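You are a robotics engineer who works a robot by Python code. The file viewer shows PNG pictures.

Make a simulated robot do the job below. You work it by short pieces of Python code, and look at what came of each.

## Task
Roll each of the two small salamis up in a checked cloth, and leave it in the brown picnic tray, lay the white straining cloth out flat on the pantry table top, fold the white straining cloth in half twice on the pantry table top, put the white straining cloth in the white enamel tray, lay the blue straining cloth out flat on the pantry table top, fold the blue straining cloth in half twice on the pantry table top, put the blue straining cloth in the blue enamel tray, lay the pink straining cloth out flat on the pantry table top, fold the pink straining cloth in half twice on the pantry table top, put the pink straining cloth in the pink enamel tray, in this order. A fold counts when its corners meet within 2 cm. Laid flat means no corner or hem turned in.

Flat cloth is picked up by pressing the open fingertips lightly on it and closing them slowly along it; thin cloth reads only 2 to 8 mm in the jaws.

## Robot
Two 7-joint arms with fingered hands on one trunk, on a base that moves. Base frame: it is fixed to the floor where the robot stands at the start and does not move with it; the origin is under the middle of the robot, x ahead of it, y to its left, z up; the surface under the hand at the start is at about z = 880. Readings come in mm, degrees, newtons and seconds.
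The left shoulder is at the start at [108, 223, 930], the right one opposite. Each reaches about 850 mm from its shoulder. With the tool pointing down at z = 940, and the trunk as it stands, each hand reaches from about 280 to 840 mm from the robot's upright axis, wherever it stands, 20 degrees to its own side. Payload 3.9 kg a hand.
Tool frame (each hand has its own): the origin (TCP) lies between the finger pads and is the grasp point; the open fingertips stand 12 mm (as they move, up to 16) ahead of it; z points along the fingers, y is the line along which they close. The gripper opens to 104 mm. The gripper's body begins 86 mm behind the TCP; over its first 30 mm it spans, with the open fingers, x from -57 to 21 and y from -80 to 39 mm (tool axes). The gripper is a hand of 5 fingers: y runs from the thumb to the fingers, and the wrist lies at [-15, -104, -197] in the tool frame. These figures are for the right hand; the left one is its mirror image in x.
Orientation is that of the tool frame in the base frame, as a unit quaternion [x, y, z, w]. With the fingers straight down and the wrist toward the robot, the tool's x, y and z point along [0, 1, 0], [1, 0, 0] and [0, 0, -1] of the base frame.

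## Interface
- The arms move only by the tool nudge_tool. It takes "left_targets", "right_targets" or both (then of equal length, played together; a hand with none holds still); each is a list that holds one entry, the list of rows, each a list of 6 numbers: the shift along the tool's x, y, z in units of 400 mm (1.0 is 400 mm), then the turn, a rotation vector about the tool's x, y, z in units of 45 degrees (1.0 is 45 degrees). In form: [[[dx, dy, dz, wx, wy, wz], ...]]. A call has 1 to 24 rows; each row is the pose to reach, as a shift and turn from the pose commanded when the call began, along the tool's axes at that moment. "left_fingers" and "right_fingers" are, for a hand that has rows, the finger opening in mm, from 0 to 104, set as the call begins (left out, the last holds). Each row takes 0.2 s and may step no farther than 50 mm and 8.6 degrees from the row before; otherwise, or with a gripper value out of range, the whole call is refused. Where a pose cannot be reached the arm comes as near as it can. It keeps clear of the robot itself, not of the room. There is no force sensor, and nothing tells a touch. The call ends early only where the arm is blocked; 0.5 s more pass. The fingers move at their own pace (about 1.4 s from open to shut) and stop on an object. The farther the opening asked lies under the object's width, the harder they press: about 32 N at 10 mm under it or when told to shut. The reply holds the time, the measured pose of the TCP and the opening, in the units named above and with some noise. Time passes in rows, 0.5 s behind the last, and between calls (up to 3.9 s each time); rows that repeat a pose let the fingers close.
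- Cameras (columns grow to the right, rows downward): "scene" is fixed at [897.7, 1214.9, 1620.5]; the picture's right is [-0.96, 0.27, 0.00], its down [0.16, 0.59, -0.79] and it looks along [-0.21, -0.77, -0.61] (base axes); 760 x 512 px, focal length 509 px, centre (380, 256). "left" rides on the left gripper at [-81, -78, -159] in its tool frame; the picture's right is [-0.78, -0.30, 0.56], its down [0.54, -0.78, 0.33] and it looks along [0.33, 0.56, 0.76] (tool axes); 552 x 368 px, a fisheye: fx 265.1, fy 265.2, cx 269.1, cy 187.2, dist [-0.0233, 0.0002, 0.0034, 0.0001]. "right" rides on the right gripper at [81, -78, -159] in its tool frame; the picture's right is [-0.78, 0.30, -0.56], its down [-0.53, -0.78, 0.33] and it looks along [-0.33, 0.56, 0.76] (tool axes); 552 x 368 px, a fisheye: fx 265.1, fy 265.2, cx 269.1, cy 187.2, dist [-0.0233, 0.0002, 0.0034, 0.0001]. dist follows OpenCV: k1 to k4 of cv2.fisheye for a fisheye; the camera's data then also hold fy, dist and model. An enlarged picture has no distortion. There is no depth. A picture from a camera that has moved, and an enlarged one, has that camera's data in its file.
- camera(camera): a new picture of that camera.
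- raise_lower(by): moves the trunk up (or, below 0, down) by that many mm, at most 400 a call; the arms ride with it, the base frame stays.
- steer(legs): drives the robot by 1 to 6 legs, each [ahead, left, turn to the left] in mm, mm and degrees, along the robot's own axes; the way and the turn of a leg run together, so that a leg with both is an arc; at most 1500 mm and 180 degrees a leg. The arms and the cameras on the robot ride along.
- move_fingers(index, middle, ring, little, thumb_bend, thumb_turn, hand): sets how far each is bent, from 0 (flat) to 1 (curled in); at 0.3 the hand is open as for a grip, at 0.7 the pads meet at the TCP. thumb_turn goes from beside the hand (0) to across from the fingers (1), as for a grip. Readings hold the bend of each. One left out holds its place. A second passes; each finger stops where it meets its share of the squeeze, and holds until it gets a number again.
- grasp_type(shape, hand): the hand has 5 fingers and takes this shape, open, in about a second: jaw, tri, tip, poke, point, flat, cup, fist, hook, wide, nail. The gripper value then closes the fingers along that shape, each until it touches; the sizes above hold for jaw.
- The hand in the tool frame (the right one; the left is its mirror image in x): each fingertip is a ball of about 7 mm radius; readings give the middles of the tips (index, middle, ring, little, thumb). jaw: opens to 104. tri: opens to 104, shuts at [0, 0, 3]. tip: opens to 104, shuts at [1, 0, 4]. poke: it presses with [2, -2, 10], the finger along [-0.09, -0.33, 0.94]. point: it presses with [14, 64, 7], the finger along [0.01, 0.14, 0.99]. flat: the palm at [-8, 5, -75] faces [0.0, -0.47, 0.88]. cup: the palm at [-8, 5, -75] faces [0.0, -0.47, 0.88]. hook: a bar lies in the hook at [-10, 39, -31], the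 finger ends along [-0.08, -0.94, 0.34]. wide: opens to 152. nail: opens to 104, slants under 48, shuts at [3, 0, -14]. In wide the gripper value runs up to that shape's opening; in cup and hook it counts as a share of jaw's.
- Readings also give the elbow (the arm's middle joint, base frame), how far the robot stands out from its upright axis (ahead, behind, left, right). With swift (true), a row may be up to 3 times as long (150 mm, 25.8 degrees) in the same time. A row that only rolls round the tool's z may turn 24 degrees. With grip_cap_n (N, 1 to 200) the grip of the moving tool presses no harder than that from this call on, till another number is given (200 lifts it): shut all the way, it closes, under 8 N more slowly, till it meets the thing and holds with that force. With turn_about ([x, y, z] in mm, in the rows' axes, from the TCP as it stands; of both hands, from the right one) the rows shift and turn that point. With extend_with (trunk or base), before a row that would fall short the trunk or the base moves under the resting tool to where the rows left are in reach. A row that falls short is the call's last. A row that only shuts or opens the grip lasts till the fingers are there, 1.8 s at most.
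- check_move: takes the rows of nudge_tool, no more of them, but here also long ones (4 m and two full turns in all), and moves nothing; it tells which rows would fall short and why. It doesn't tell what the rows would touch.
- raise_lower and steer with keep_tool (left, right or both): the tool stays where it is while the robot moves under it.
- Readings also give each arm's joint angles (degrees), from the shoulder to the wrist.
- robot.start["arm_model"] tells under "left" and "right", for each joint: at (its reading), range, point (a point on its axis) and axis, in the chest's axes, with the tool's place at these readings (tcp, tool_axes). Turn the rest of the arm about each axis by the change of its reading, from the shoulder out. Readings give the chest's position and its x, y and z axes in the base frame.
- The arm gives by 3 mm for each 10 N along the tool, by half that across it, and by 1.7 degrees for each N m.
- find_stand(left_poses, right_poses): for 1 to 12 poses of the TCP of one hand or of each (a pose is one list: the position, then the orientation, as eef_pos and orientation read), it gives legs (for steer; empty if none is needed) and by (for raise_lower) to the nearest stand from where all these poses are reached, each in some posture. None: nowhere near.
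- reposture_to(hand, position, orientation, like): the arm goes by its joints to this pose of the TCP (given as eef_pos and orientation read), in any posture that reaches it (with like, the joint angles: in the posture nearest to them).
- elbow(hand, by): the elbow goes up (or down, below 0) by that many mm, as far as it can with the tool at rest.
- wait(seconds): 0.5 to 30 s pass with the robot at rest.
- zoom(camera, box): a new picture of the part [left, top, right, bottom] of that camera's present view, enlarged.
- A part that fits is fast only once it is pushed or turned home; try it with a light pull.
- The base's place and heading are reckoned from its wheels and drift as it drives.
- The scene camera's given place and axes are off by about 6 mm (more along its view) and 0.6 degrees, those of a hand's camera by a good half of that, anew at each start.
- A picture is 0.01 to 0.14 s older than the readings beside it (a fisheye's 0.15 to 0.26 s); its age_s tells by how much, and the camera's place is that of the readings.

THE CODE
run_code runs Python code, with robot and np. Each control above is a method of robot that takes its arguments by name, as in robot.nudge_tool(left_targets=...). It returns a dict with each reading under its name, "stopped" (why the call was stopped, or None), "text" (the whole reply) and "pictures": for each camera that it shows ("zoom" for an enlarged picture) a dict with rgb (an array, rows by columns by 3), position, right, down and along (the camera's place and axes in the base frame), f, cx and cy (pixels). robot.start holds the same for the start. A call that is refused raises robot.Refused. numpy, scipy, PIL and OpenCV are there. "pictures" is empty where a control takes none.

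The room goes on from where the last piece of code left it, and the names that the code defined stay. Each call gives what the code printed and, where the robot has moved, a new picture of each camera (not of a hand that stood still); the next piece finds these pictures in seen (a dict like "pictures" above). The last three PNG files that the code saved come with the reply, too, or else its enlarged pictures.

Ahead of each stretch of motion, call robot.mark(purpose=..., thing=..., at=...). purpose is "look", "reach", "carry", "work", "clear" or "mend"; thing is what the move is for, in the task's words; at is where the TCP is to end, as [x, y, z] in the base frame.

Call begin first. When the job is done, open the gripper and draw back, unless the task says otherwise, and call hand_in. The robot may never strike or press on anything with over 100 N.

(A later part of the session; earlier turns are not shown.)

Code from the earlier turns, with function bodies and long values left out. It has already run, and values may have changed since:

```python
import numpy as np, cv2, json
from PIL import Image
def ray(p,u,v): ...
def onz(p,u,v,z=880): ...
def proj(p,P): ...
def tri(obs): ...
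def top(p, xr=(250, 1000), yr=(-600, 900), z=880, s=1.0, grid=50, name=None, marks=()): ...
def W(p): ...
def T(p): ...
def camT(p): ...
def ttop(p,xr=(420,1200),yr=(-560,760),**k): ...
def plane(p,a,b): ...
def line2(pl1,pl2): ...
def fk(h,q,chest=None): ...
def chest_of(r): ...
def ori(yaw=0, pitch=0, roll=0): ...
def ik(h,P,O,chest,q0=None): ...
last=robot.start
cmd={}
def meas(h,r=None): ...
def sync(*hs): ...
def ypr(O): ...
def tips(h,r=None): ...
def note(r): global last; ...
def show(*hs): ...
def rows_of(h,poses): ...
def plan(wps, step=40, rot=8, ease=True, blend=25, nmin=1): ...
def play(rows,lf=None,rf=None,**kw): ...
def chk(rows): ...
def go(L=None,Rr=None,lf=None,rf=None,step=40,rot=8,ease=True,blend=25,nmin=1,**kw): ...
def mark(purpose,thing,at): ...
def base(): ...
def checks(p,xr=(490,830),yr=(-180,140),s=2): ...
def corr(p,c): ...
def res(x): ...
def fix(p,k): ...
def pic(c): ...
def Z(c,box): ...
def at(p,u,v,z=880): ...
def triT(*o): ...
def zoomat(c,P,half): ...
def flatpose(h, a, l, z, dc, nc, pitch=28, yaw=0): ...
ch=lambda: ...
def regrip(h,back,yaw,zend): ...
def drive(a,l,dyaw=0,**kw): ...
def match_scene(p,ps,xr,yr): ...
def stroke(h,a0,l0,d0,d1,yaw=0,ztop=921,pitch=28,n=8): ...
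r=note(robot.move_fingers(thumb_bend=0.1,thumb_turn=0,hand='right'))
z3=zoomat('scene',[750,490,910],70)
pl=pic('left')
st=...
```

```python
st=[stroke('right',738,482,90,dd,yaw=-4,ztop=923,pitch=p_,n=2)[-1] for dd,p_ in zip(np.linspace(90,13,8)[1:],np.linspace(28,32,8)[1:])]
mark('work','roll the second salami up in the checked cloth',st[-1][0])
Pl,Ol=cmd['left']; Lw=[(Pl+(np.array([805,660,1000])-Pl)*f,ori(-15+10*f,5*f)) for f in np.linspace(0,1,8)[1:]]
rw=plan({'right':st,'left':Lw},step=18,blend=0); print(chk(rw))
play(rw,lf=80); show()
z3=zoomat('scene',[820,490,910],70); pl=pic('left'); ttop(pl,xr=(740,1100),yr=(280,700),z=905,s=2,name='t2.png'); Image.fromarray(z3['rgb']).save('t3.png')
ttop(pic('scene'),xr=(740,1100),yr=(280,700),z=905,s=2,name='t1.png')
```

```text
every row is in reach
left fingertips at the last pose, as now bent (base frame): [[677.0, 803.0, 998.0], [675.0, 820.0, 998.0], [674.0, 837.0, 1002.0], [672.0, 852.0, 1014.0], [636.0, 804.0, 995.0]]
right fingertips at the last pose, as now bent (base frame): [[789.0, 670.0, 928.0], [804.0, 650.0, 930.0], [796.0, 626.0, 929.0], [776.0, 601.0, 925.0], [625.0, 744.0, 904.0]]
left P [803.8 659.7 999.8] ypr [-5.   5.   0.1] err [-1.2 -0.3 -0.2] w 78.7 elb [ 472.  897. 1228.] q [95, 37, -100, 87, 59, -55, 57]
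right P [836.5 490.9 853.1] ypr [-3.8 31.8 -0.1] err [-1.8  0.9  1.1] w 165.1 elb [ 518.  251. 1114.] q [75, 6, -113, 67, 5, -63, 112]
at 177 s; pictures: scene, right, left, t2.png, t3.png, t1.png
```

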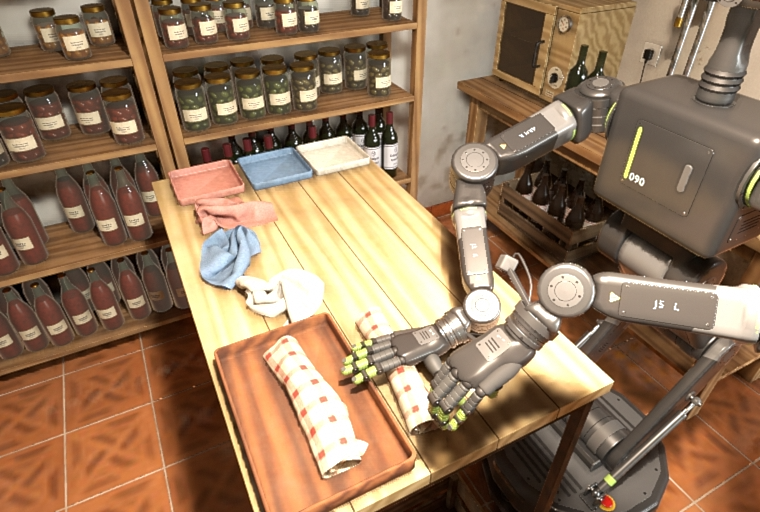

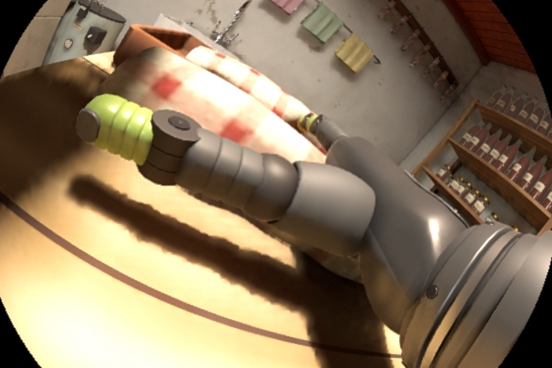

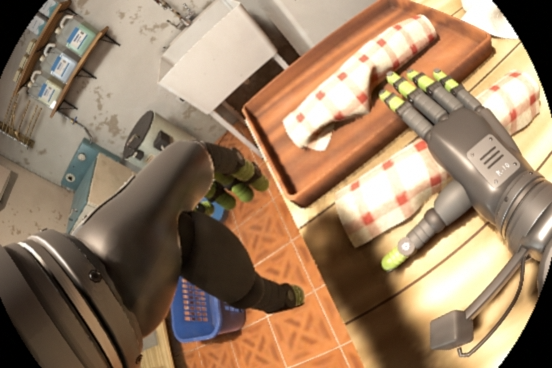

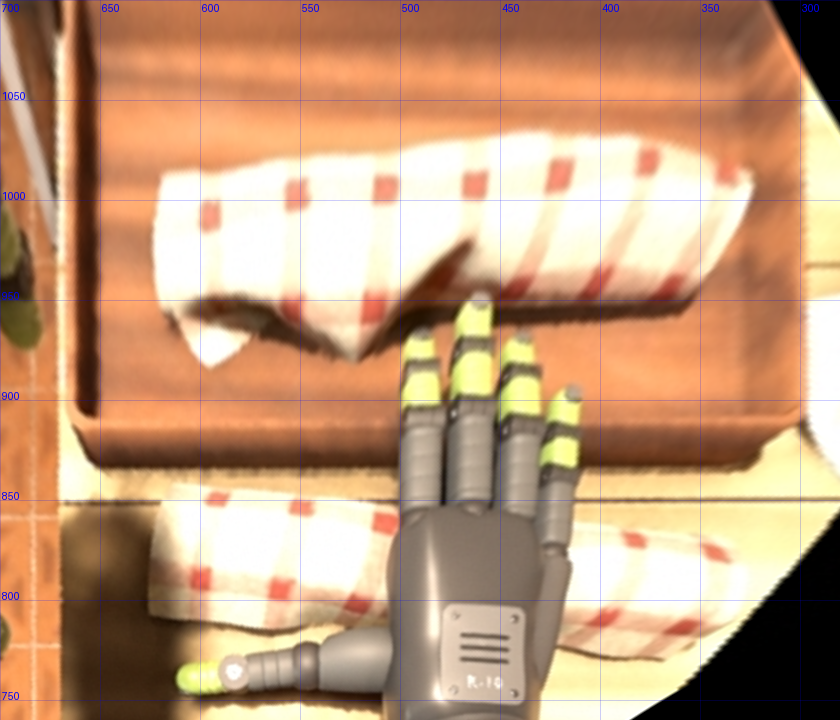

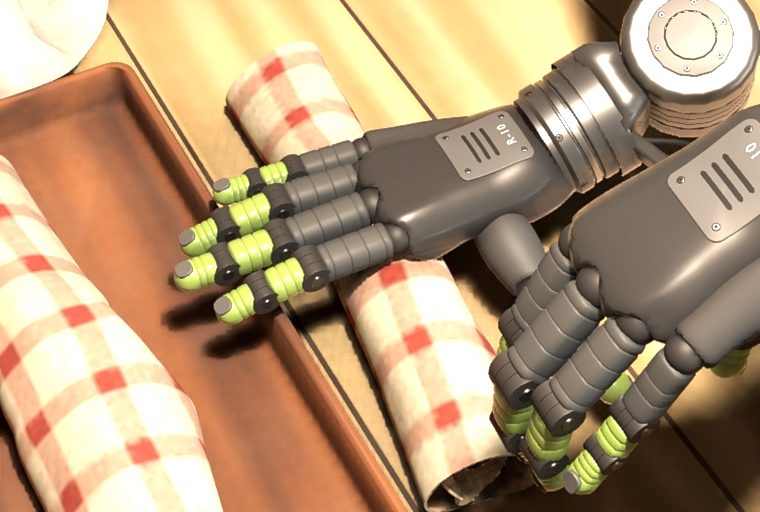

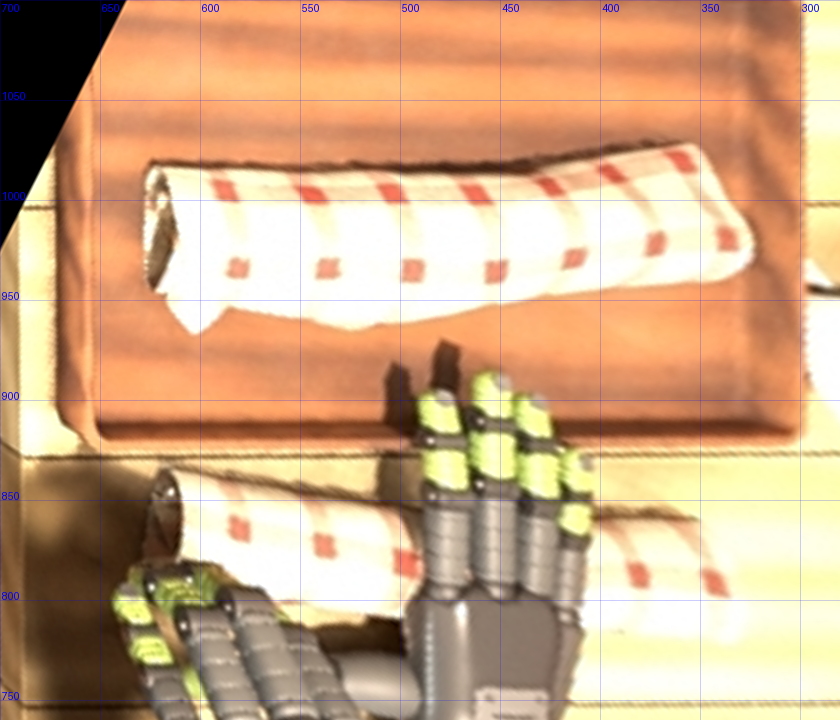

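```python
mark('reach','second salami rolled in its cloth',[817,476,901])
Og=ori(-5,8); O=cmd['right'][1]
rw=plan({'right':[([830,470,905],O),([755,300,930],ori(5,22)),([700,240,955],ori(10,15))],'left':[([807,650,996],Og),([816,485,975],Og),([816,476,901],Og)]},step=42,blend=15); print(len(rw['left']),chk(rw))
play(rw); 
go(L=[cmd['left']],lf=25,grip_cap_n=20); show(); print(last['left_fingertips'])
mark('carry','second salami rolled in its cloth',[933,476,910])
go(L=[([816,476,960],Og),([815,560,1010],ori(0,8))],step=28); show('left'); print(last['left_fingertips'])
z3=zoomat('scene',[815,560,1000],85); z2=zoomat('left',[815,540,1000],130)
```

```text
9 every row is in reach
left fingertips at the last pose, as now bent (base frame): [[751.0, 628.0, 903.0], [749.0, 645.0, 903.0], [748.0, 662.0, 907.0], [742.0, 675.0, 920.0], [657.0, 624.0, 890.0]]
right fingertips at the last pose, as now bent (base frame): [[715.0, 418.0, 1004.0], [735.0, 402.0, 1004.0], [732.0, 377.0, 1003.0], [720.0, 350.0, 1014.0], [539.0, 451.0, 1029.0]]
left P [814.8 476.2 902.5] ypr [-5.   8.   0.5] err [-1.2  0.2  1.5] w 38.6 elb [ 524.  746. 1168.] q [84, 9, -103, 68, 43, -55, 76]
right P [699.4 240.7 956.1] ypr [10.4 14.9 -0.1] err [-0.6  0.7  1.1] w 165.4 elb [ 371.  -15. 1238.] q [104, 62, -123, 116, 28, -40, 80]
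[[-6.0, 23.4, 4.4], [10.7, 22.6, 3.9], [28.4, 23.2, 1.0], [41.5, 19.4, -12.3], [-0.9, -33.7, 3.1]]
left P [ 814.4  559.3 1009.8] ypr [-0.2  8.2  0.3] err [-0.6 -0.7 -0.2] w 33.5 elb [ 503.  823. 1229.] q [95, 22, -99, 82, 52, -63, 72]
[[-6.0, 23.7, 4.1], [11.3, 23.2, 4.5], [28.1, 22.1, 0.2], [41.6, 18.6, -11.9], [-2.8, -32.6, 3.3]]
at 185 s; pictures: scene, right, left, 328_zoom.png, 330_zoom.png
```

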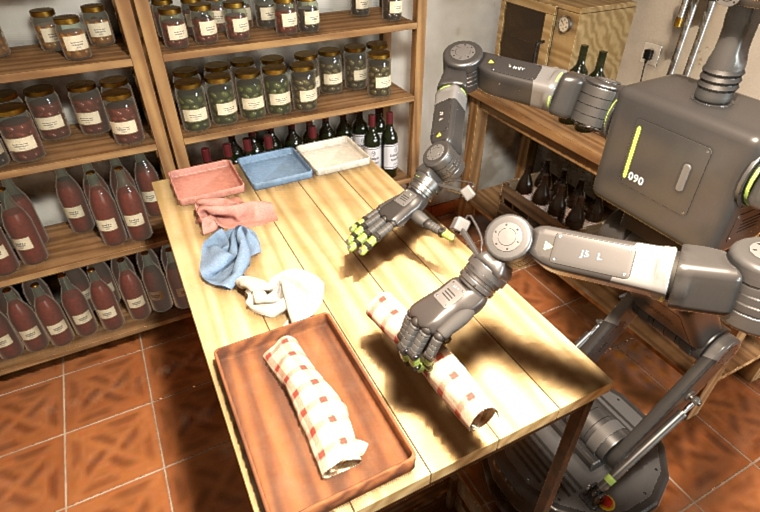

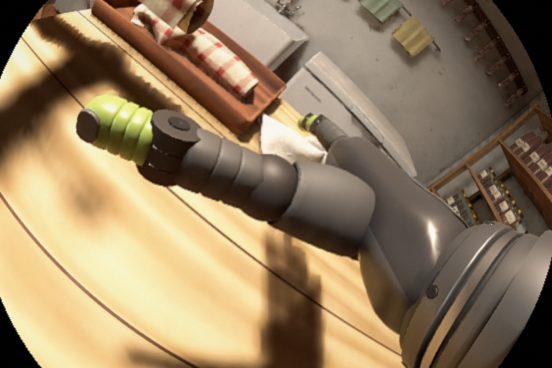

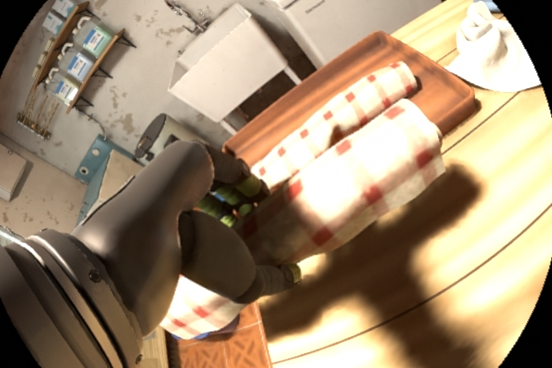

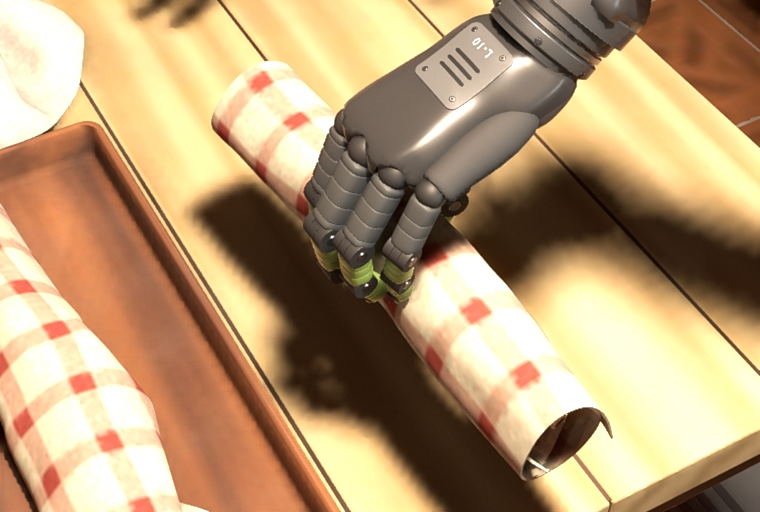

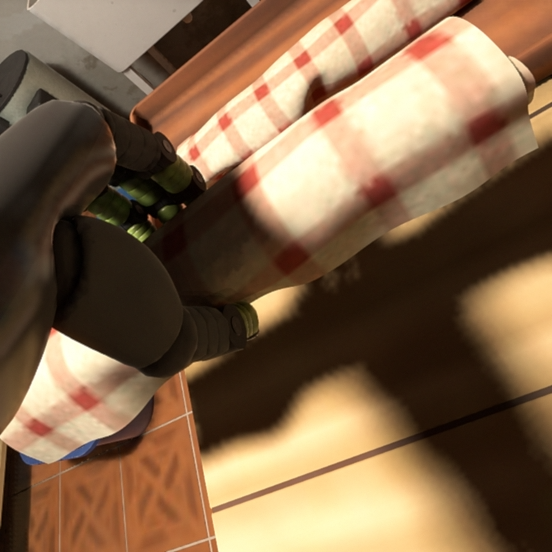

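```python
drive(235,335,-0.4); show('left')
pl=pic('left'); pr=pic('right'); ps=pic('scene')
ttop(pl,xr=(740,1100),yr=(200,700),z=910,s=1.8,name='t1.png');ttop(pr,xr=(740,1100),yr=(100,700),z=910,s=1.8,name='t2.png');ttop(ps,xr=(740,1100),yr=(100,700),z=910,s=1.8,name='t3.png')
```

```text
base [2.401e+02 3.317e+02 2.000e-01]
left P [ 864.1  397.9 1010.4] ypr [-0.7  8.2  0.4] err [-0.6 -0.7 -0.2] w 32.9 elb [ 560.  664. 1228.] q [95, 22, -99, 82, 52, -63, 72]
at 195 s; pictures: scene, right, left, t1.png, t2.png, t3.png
```

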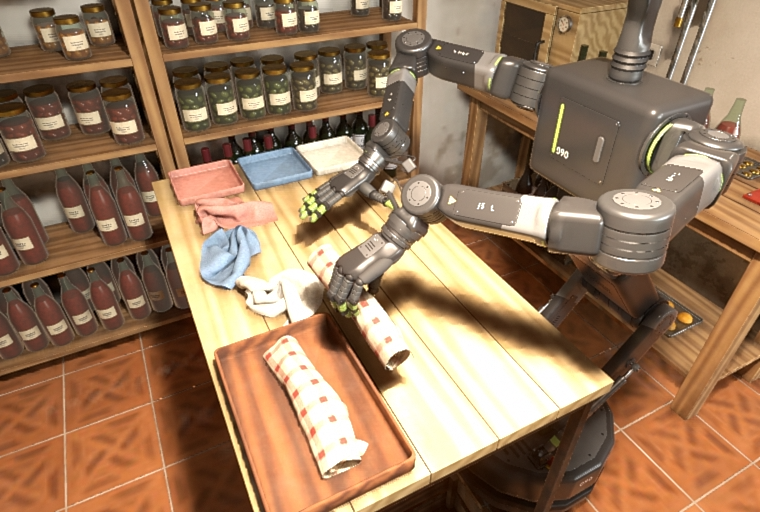

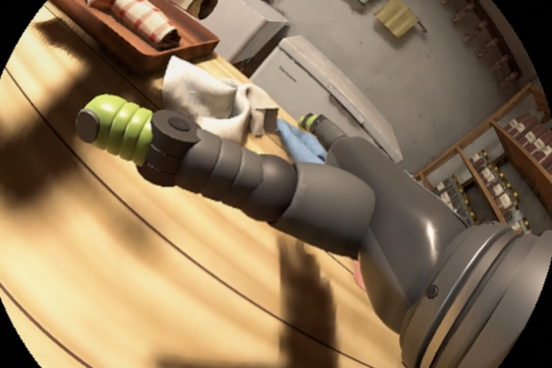

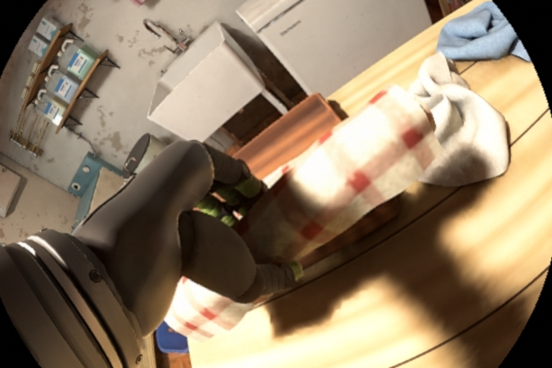

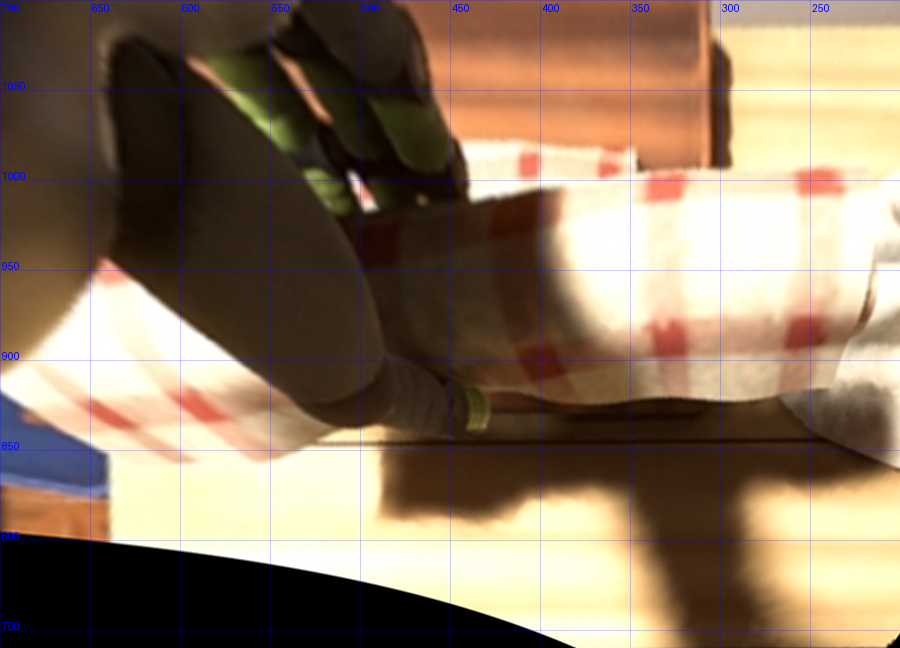

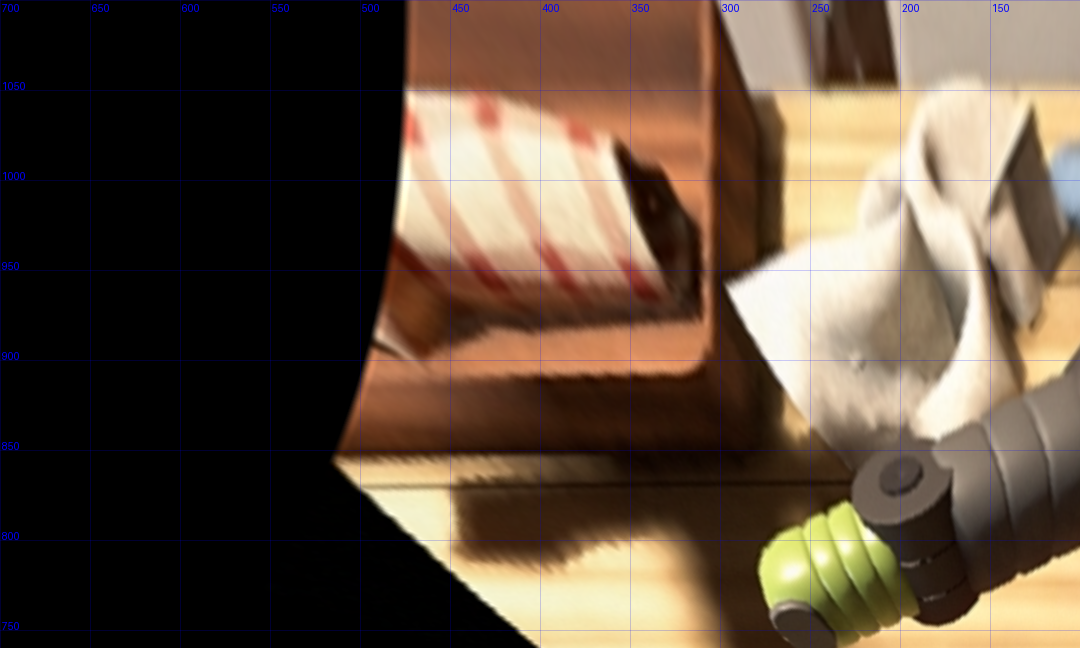

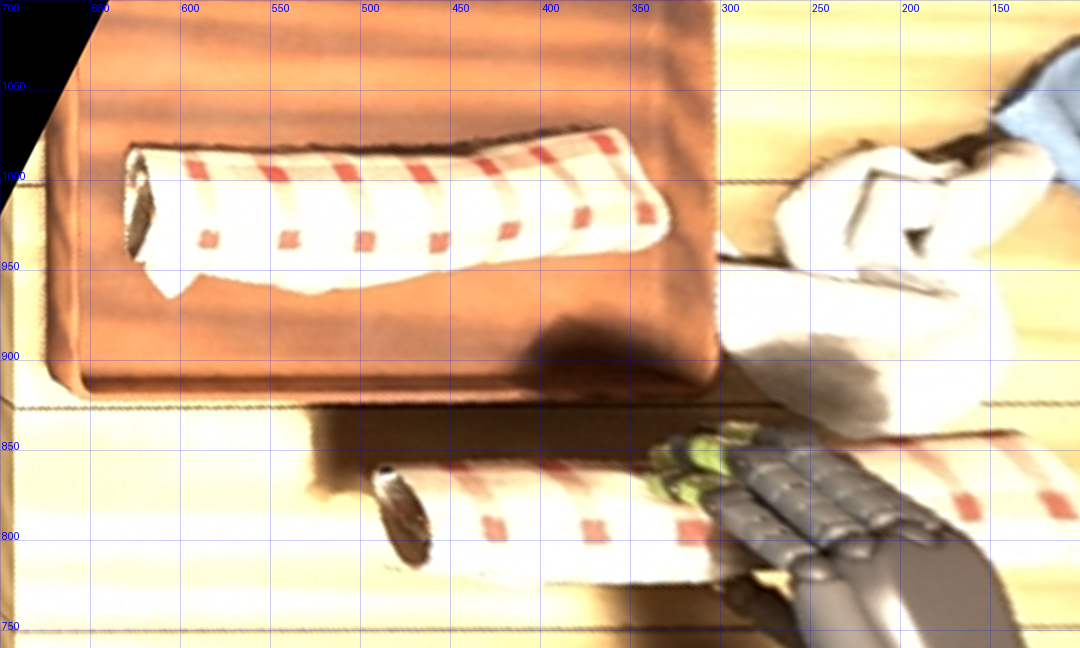

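```python
Og=ori(1,8)
go(L=[([905,476,985],Og),([917,476,948],Og)],step=30)
go(L=[([927,476,928],Og),([935,476,918],Og),([936,476,910],Og)],step=8,blend=3); show('left'); print(tips('left').round())
z3=zoomat('scene',[960,476,905],95)
```

```text
left P [936.2 475.6 911.5] ypr [0.8 8.5 0.6] err [ 0.2 -0.4  1.5] w 32.9 elb [ 559.  653. 1168.] q [84, 21, -100, 59, 50, -45, 60]
[[960. 470. 911.]
 [959. 489. 911.]
 [956. 504. 914.]
 [950. 519. 927.]
 [906. 470. 904.]]
at 204 s; pictures: scene, left, 340_zoom.png
```

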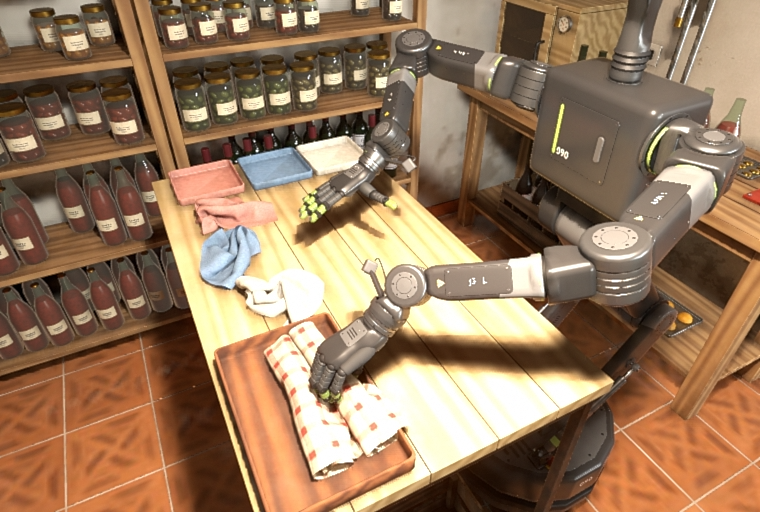

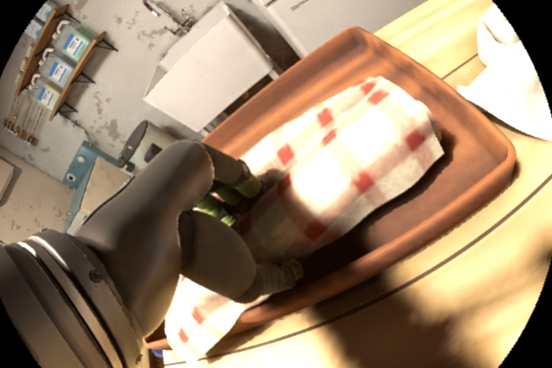

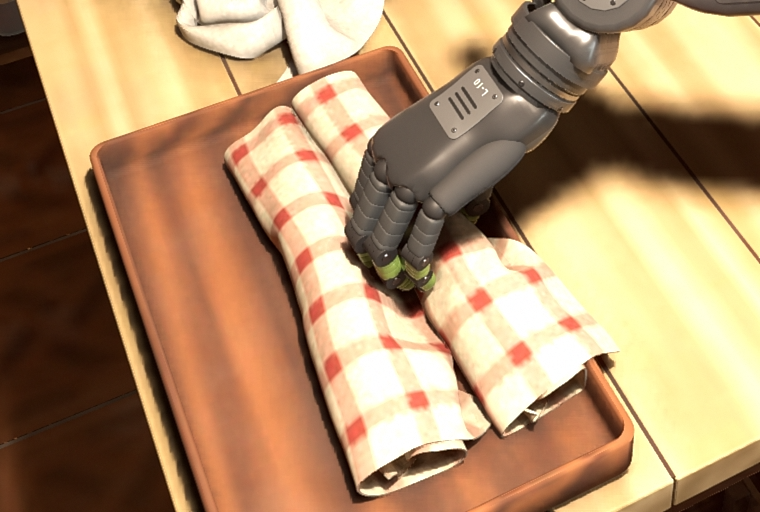

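```python
go(L=[([942,476,914],Og),([957,476,913],ori(-1,8)),([957,476,909],ori(-1,8))],step=6,blend=2); show('left')
z3=zoomat('scene',[960,476,905],95); z2=zoomat('left',[930,476,905],150)
```

```text
left P [957.8 475.7 910.6] ypr [-1.   8.7  0.5] err [ 0.8 -0.3  1.6] w 32.5 elb [ 565.  636. 1163.] q [83, 17, -99, 50, 56, -41, 51]
at 211 s; pictures: scene, left, 344_zoom.png, 346_zoom.png
```

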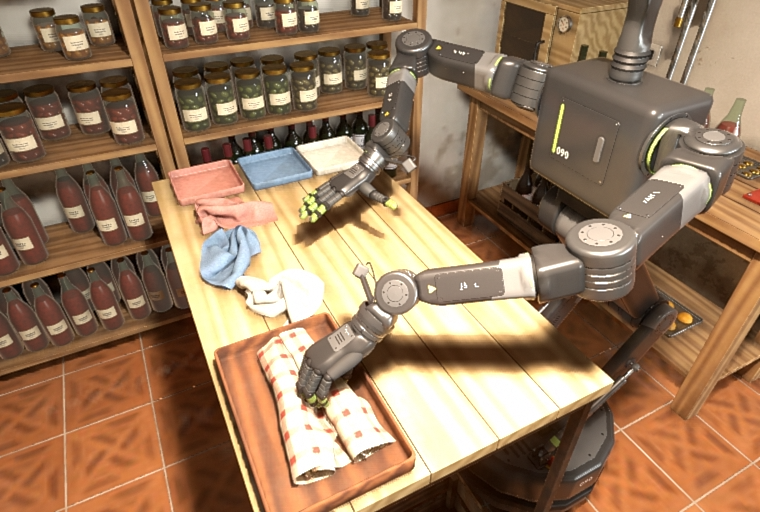

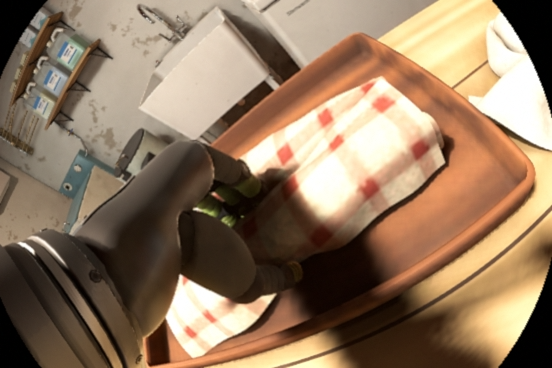

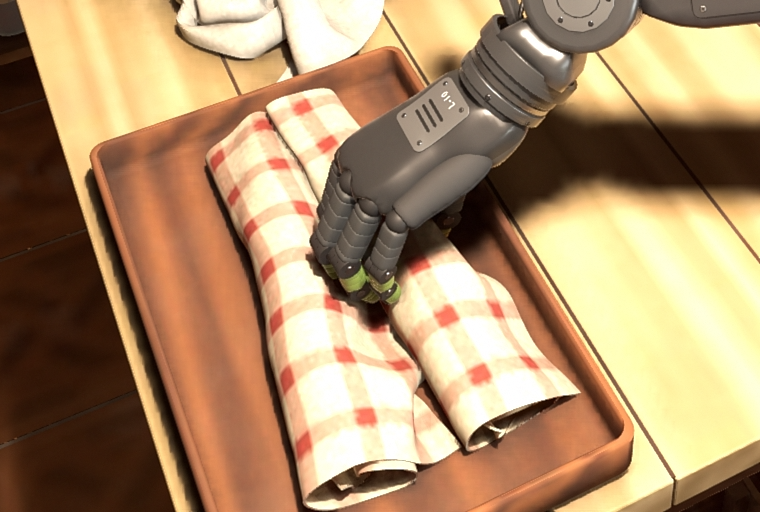

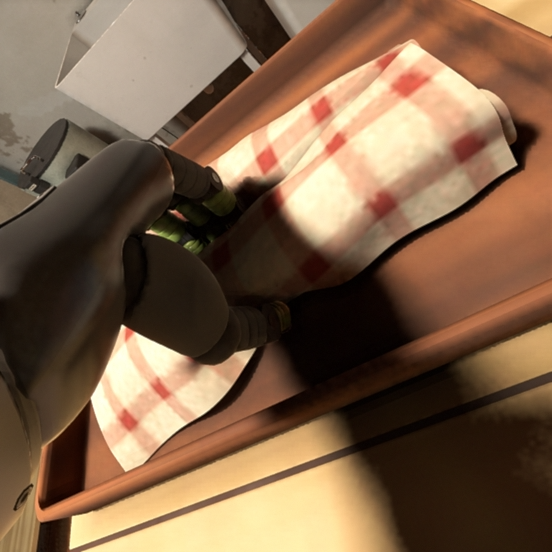

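```python
mark('clear','second salami rolled in its cloth',[850,400,1030])
go(L=[([953,476,911],ori(-1,8))],lf=58,nmin=2)
go(L=[([951,476,975],ori(-1,8)),([870,400,1030],ori(-10,8))],step=25); show('left')
z3=zoomat('scene',[980,476,905],95); z2=zoomat('left',[980,476,905],90)
```

```text
left P [ 869.   398.7 1029.4] ypr [-9.8  8.3  0.4] err [-1.  -1.3 -0.6] w 58.4 elb [ 555.  676. 1235.] q [96, 25, -97, 82, 57, -57, 59]
at 215 s; pictures: scene, left, 351_zoom.png, 353_zoom.png
```

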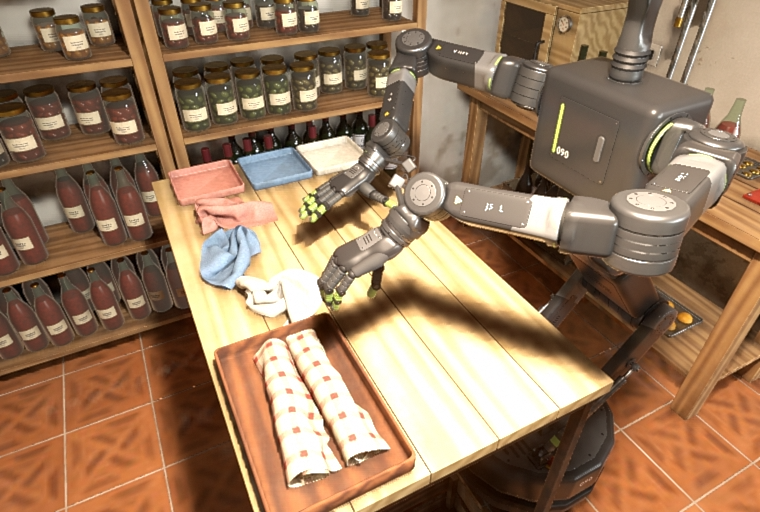

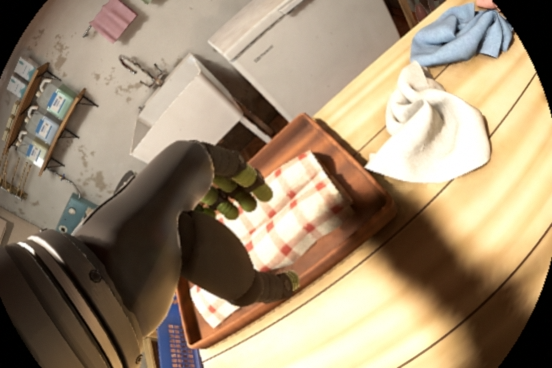

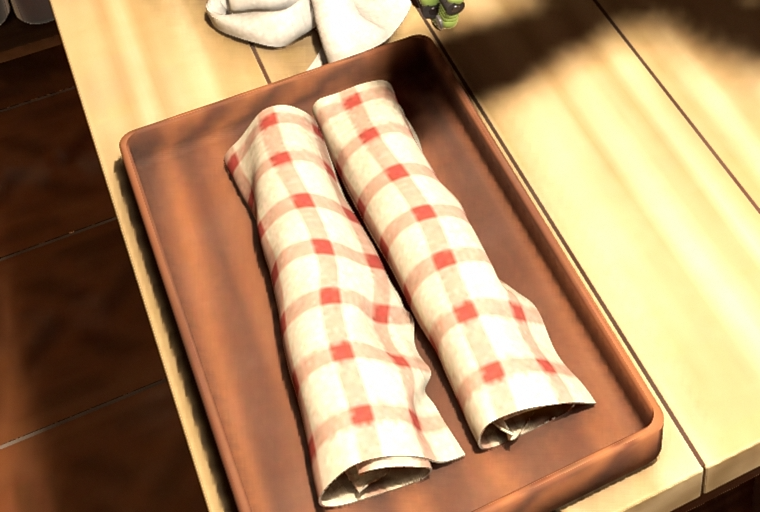

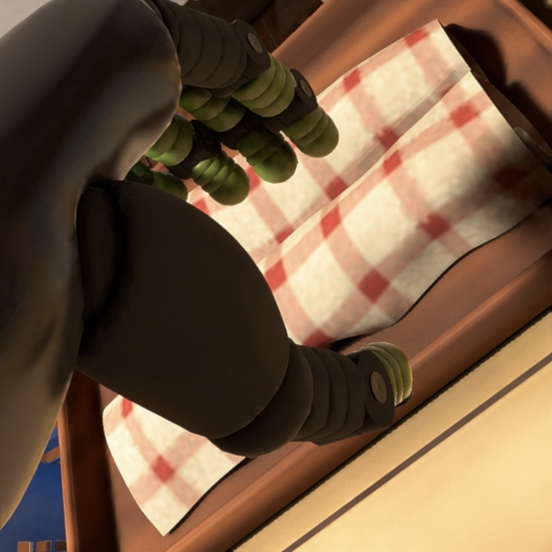

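```python
zs=zoomat('scene',[950,200,900],40); zl=zoomat('left',[950,210,900],75); zr=zoomat('right',[950,200,905],65)
```

```text
at 215 s; pictures: 356_zoom.png, 358_zoom.png, 360_zoom.png
```

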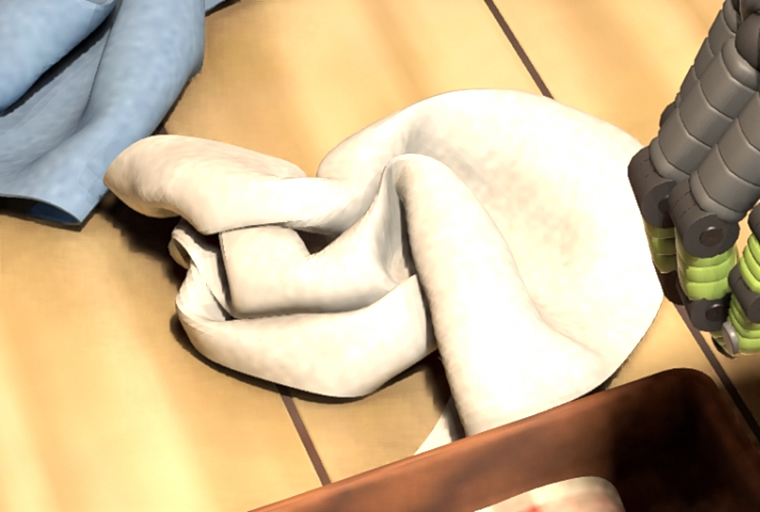

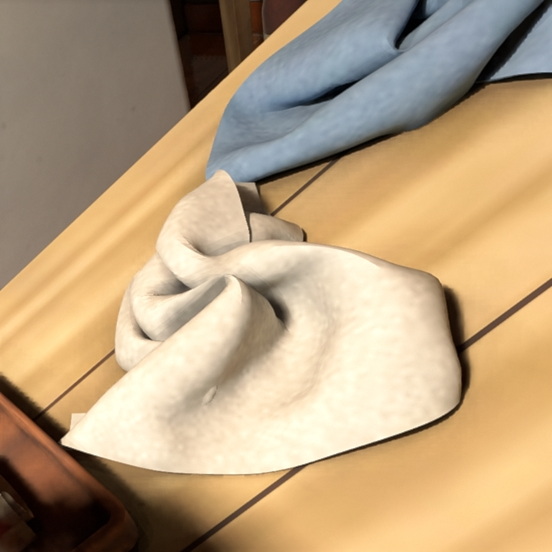

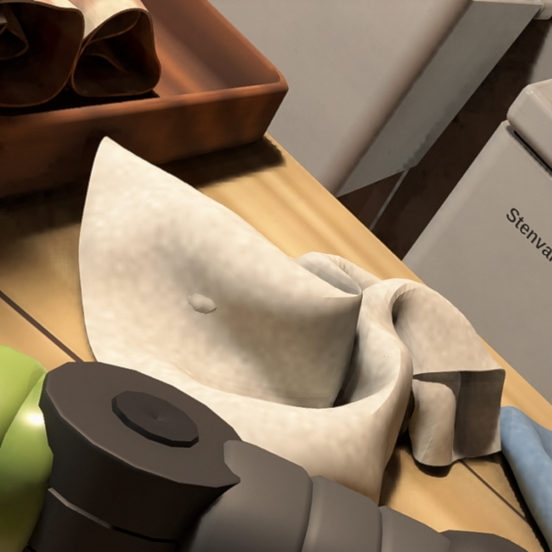

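```python
print('point L',triT((zl,62,443),(zr,105,137)))
print('under corner',triT((zl,72,413),(zs,415,455)),at(zl,72,413,881).round(),at(zs,415,455,881).round())
print('peak',triT((zl,230,277),(zr,360,294),(zs,392,160)))
print('right top',triT((zl,222,171),(zr,504,371),(zs,105,178)))
print('right low',triT((zl,256,183),(zr,500,452)))
print('near',at(zl,458,402,882).round(),at(zl,440,280,890).round())
za=zoomat('left',[945,285,900],28); zb=zoomat('left',[1000,140,900],28); zc=zoomat('scene',[1000,180,905],20)
```

```text
point L (array([945.3, 298.6, 905.7]), [1.1, 1.1])
under corner (array([967.1, 281. , 889.3]), [1.3, 1.3]) [975. 278. 881.] [965. 274. 881.]
peak (array([939.7, 189.7, 931.8]), [1.2, 3.0, 1.9])
right top (array([1021.1,  126.2,  912.1]), [4.7, 5.4, 5.3])
right low (array([1018.1,  102. ,  885.1]), [2.0, 2.0])
near [847. 173. 882.] [892. 131. 890.]
at 215 s; pictures: 362_zoom.png, 364_zoom.png, 366_zoom.png
```

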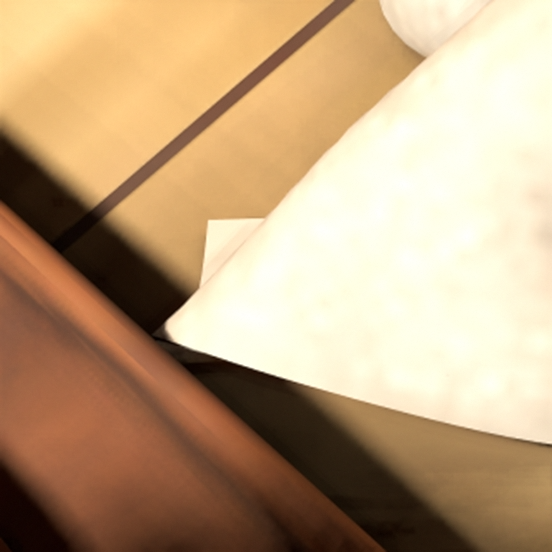

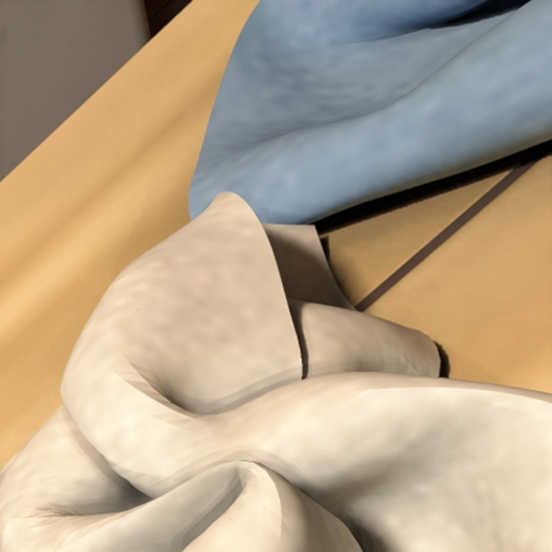

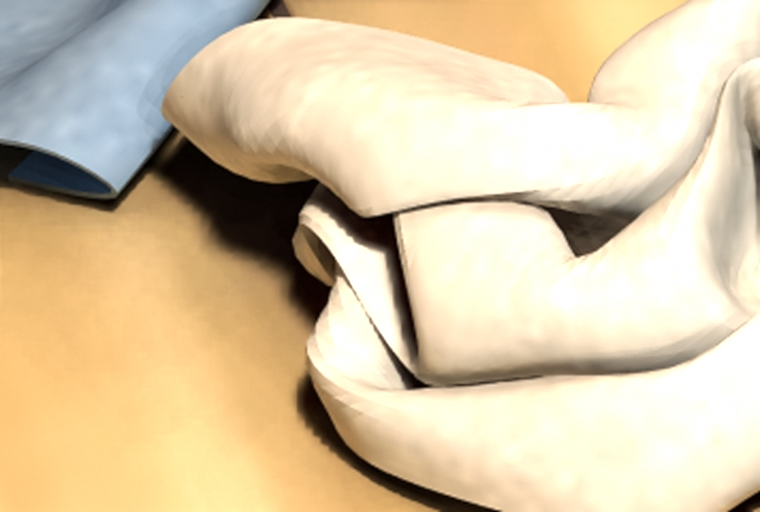

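```python
mark('reach','white straining cloth',[943,281,904])
note(robot.grasp_type(shape='jaw',hand='right'))
Og=ori(8,10)
rw=plan({'right':[([900,250,985],ori(10,12)),([943,281,955],Og)],'left':[([760,560,1050],ori(-25,15)),([720,600,1060],ori(-30,20))]},step=35); print(chk(rw)); play(rw,rf=38); show()
zr=zoomat('right',[945,275,905],60); zs=zoomat('scene',[950,270,905],35); zl=zoomat('left',[945,280,905],40)
for z in (zr,zs,zl): print(proj(camT(z),[945.3,298.6,905.7]).round())
```

```text
every row is in reach
left fingertips at the last pose, as now bent (base frame): [[617.0, 714.0, 1068.0], [624.0, 730.0, 1069.0], [628.0, 746.0, 1072.0], [630.0, 761.0, 1084.0], [554.0, 742.0, 1044.0]]
right fingertips at the last pose, as now bent (base frame): [[917.0, 490.0, 963.0], [925.0, 475.0, 963.0], [930.0, 458.0, 967.0], [930.0, 442.0, 985.0], [807.0, 449.0, 944.0]]
left P [ 720.3  601.1 1059. ] ypr [-29.9  20.2   0.4] err [ 0.3  1.1 -1. ] w 58.4 elb [ 334.  871. 1219.] q [99, 78, -99, 118, 75, -32, 18]
right P [941.4 283.5 956.6] ypr [ 8.5 10.1 -0.4] err [-1.6  2.5  1.6] w 38.7 elb [ 580.   70. 1225.] q [95, 10, -118, 56, 67, -37, 60]
[210. 180.]
[431. 314.]
[210. 346.]
at 219 s; pictures: scene, right, left, 371_zoom.png, 373_zoom.png, 375_zoom.png
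```

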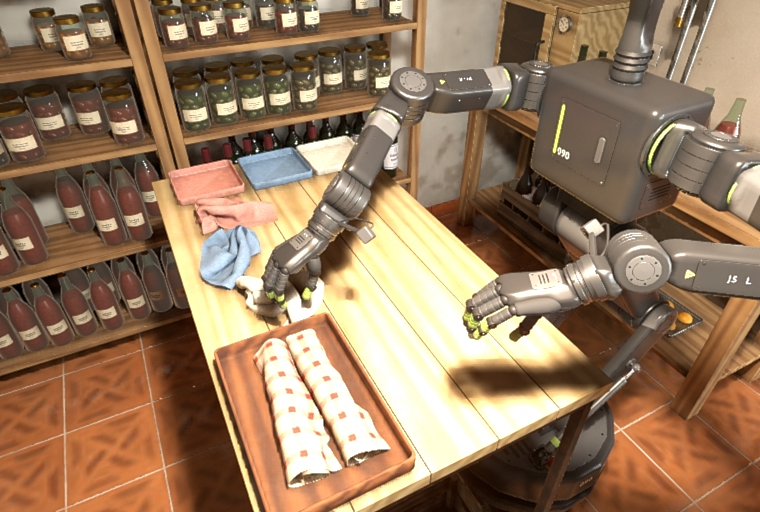

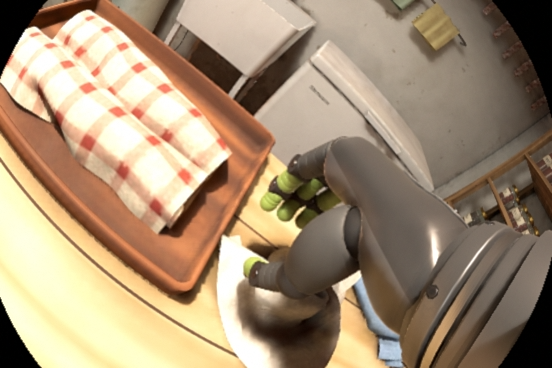

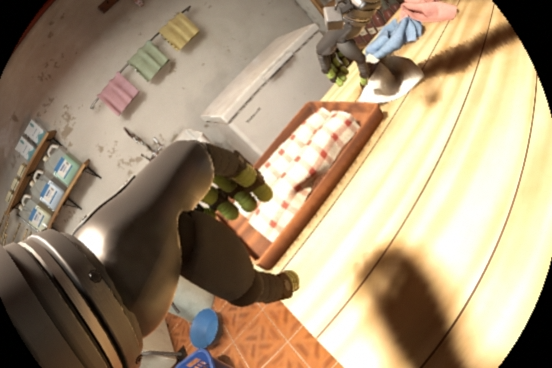

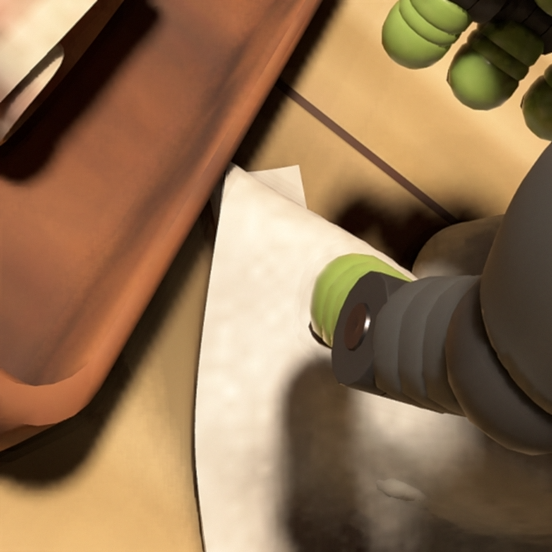

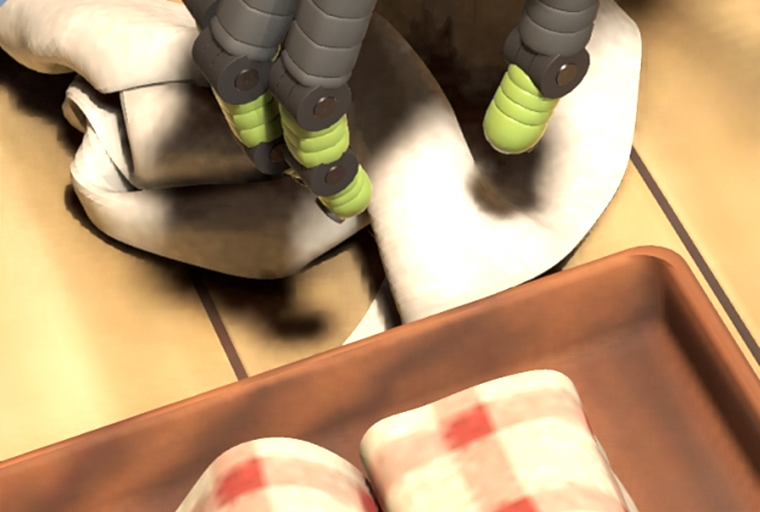

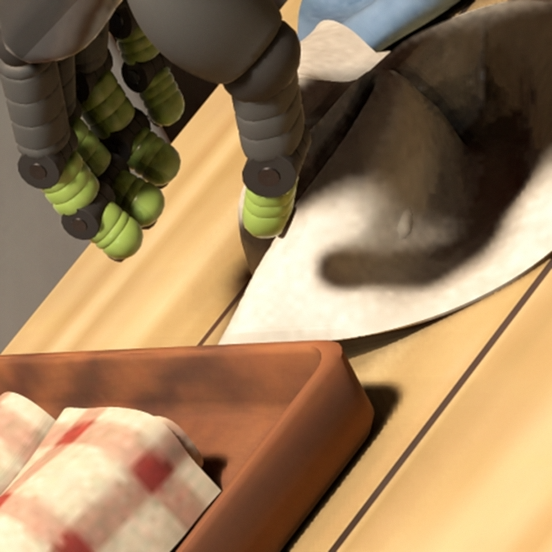

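```python
print(at(zr,299,166,882).round(),[at(zr,233,165,z).round() for z in (895,900,905)],[at(zr,340,228,z).round() for z in (900,905,910)])
Og=ori(8,6)
go(Rr=[([947,277,896],Og)],step=18); show('right')
go(Rr=[cmd['right']],rf=0,nmin=3,grip_cap_n=15); print(last['right_fingertips'],last['right_gripper_width'])
mark('work','lay the white straining cloth out flat',[730,250,1330])
go(Rr=[([940,268,940],Og),([900,245,1030],ori(15,15))],step=22); show('right')
zr=zoomat('right',meas('right')[0],80); zs=zoomat('scene',[920,220,970],70)
```

```text
[979. 274. 882.] [array([959., 293., 895.]), array([955., 294., 900.]), array([952., 296., 905.])] [array([959., 265., 900.]), array([956., 267., 905.]), array([953., 269., 910.])]
right P [943.9 279.2 896.3] ypr [ 8.6  5.8 -0.3] err [-3.1  2.2  0.3] w 38.7 elb [ 577.   94. 1181.] q [87, 6, -115, 44, 73, -35, 49]
[[6.5, 5.9, 4.7], [-11.0, 6.2, 4.0], [-28.6, 4.6, 0.3], [-42.9, 5.6, -12.5], [-0.2, -13.0, 3.1]] 1.0
right P [ 897.6  247.  1031.5] ypr [15.6 15.2 -0.4] err [-2.4  2.   1.5] w 0.2 elb [ 543.  -16. 1280.] q [106, 26, -116, 80, 59, -36, 64]
at 225 s; pictures: scene, right, 381_zoom.png, 383_zoom.png
```

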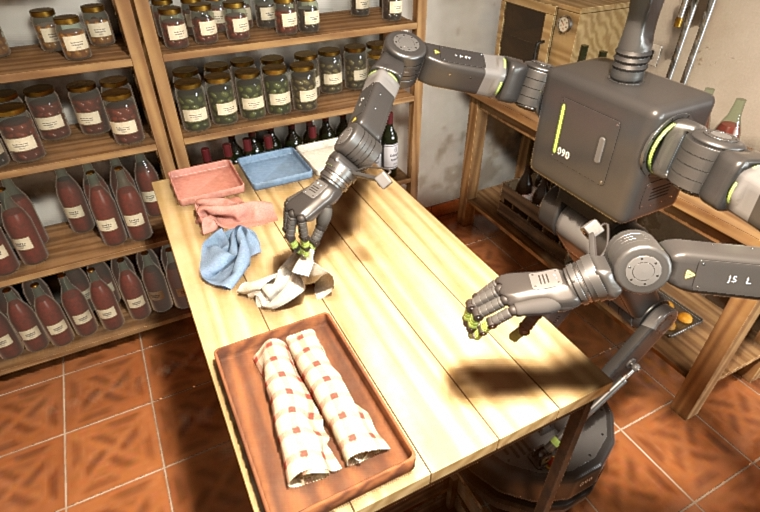

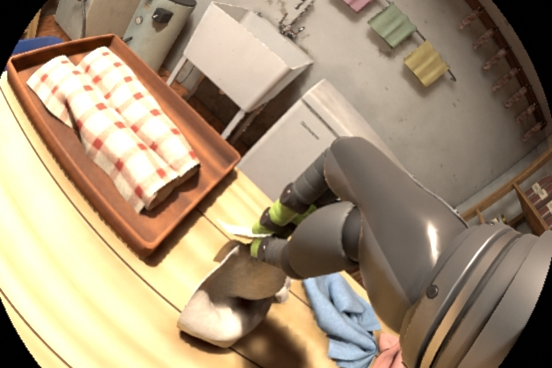

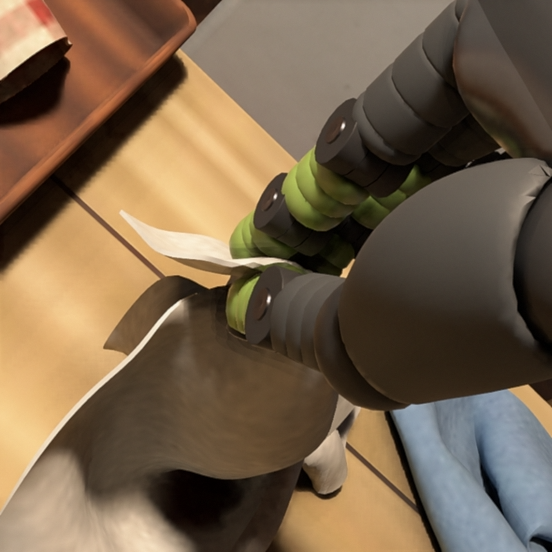

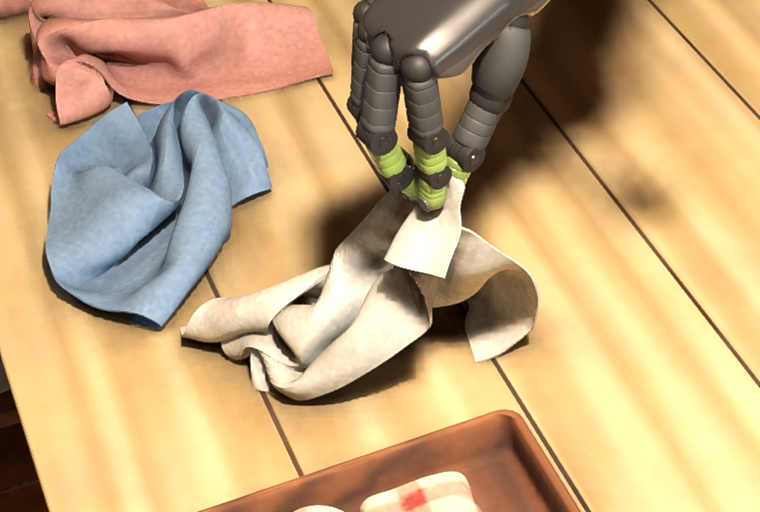

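```python
rw=plan({'right':[([860,255,1180],ori(22,25)),([760,290,1325],ori(35,35))]},step=32); print(chk(rw)); play(rw); show('right')
drive(236,48,-0.2); show()
zs=zoomat('scene',meas('right')[0]-[0,0,200],125); zl=zoomat('left',meas('right')[0]-[0,0,220],150)
```

```text
every row is in reach
right fingertips at the last pose, as now bent (base frame): [[682.0, 443.0, 1323.0], [694.0, 433.0, 1322.0], [704.0, 418.0, 1325.0], [711.0, 404.0, 1337.0], [679.0, 431.0, 1316.0]]
right P [ 755.9  291.6 1325. ] ypr [35.6 34.7 -0.1] err [-4.1  1.6  0. ] w 0.2 elb [ 449.  -93. 1377.] q [133, 41, -103, 105, 78, -37, 48]
base [ 2.284e+02  4.220e+01 -1.000e-01]
left P [ 715.1  311.4 1060. ] ypr [-30.3  20.1   0.2] err [-0.1  0.9 -0.9] w 58.4 elb [ 329.  579. 1218.] q [99, 78, -99, 118, 76, -32, 18]
right P [ 750.4    2.8 1325.2] ypr [35.2 34.7 -0.4] err [-4.1  1.6  0. ] w 0.2 elb [ 442. -383. 1381.] q [133, 41, -103, 105, 78, -37, 48]
at 231 s; pictures: scene, right, left, 389_zoom.png, 391_zoom.png
```

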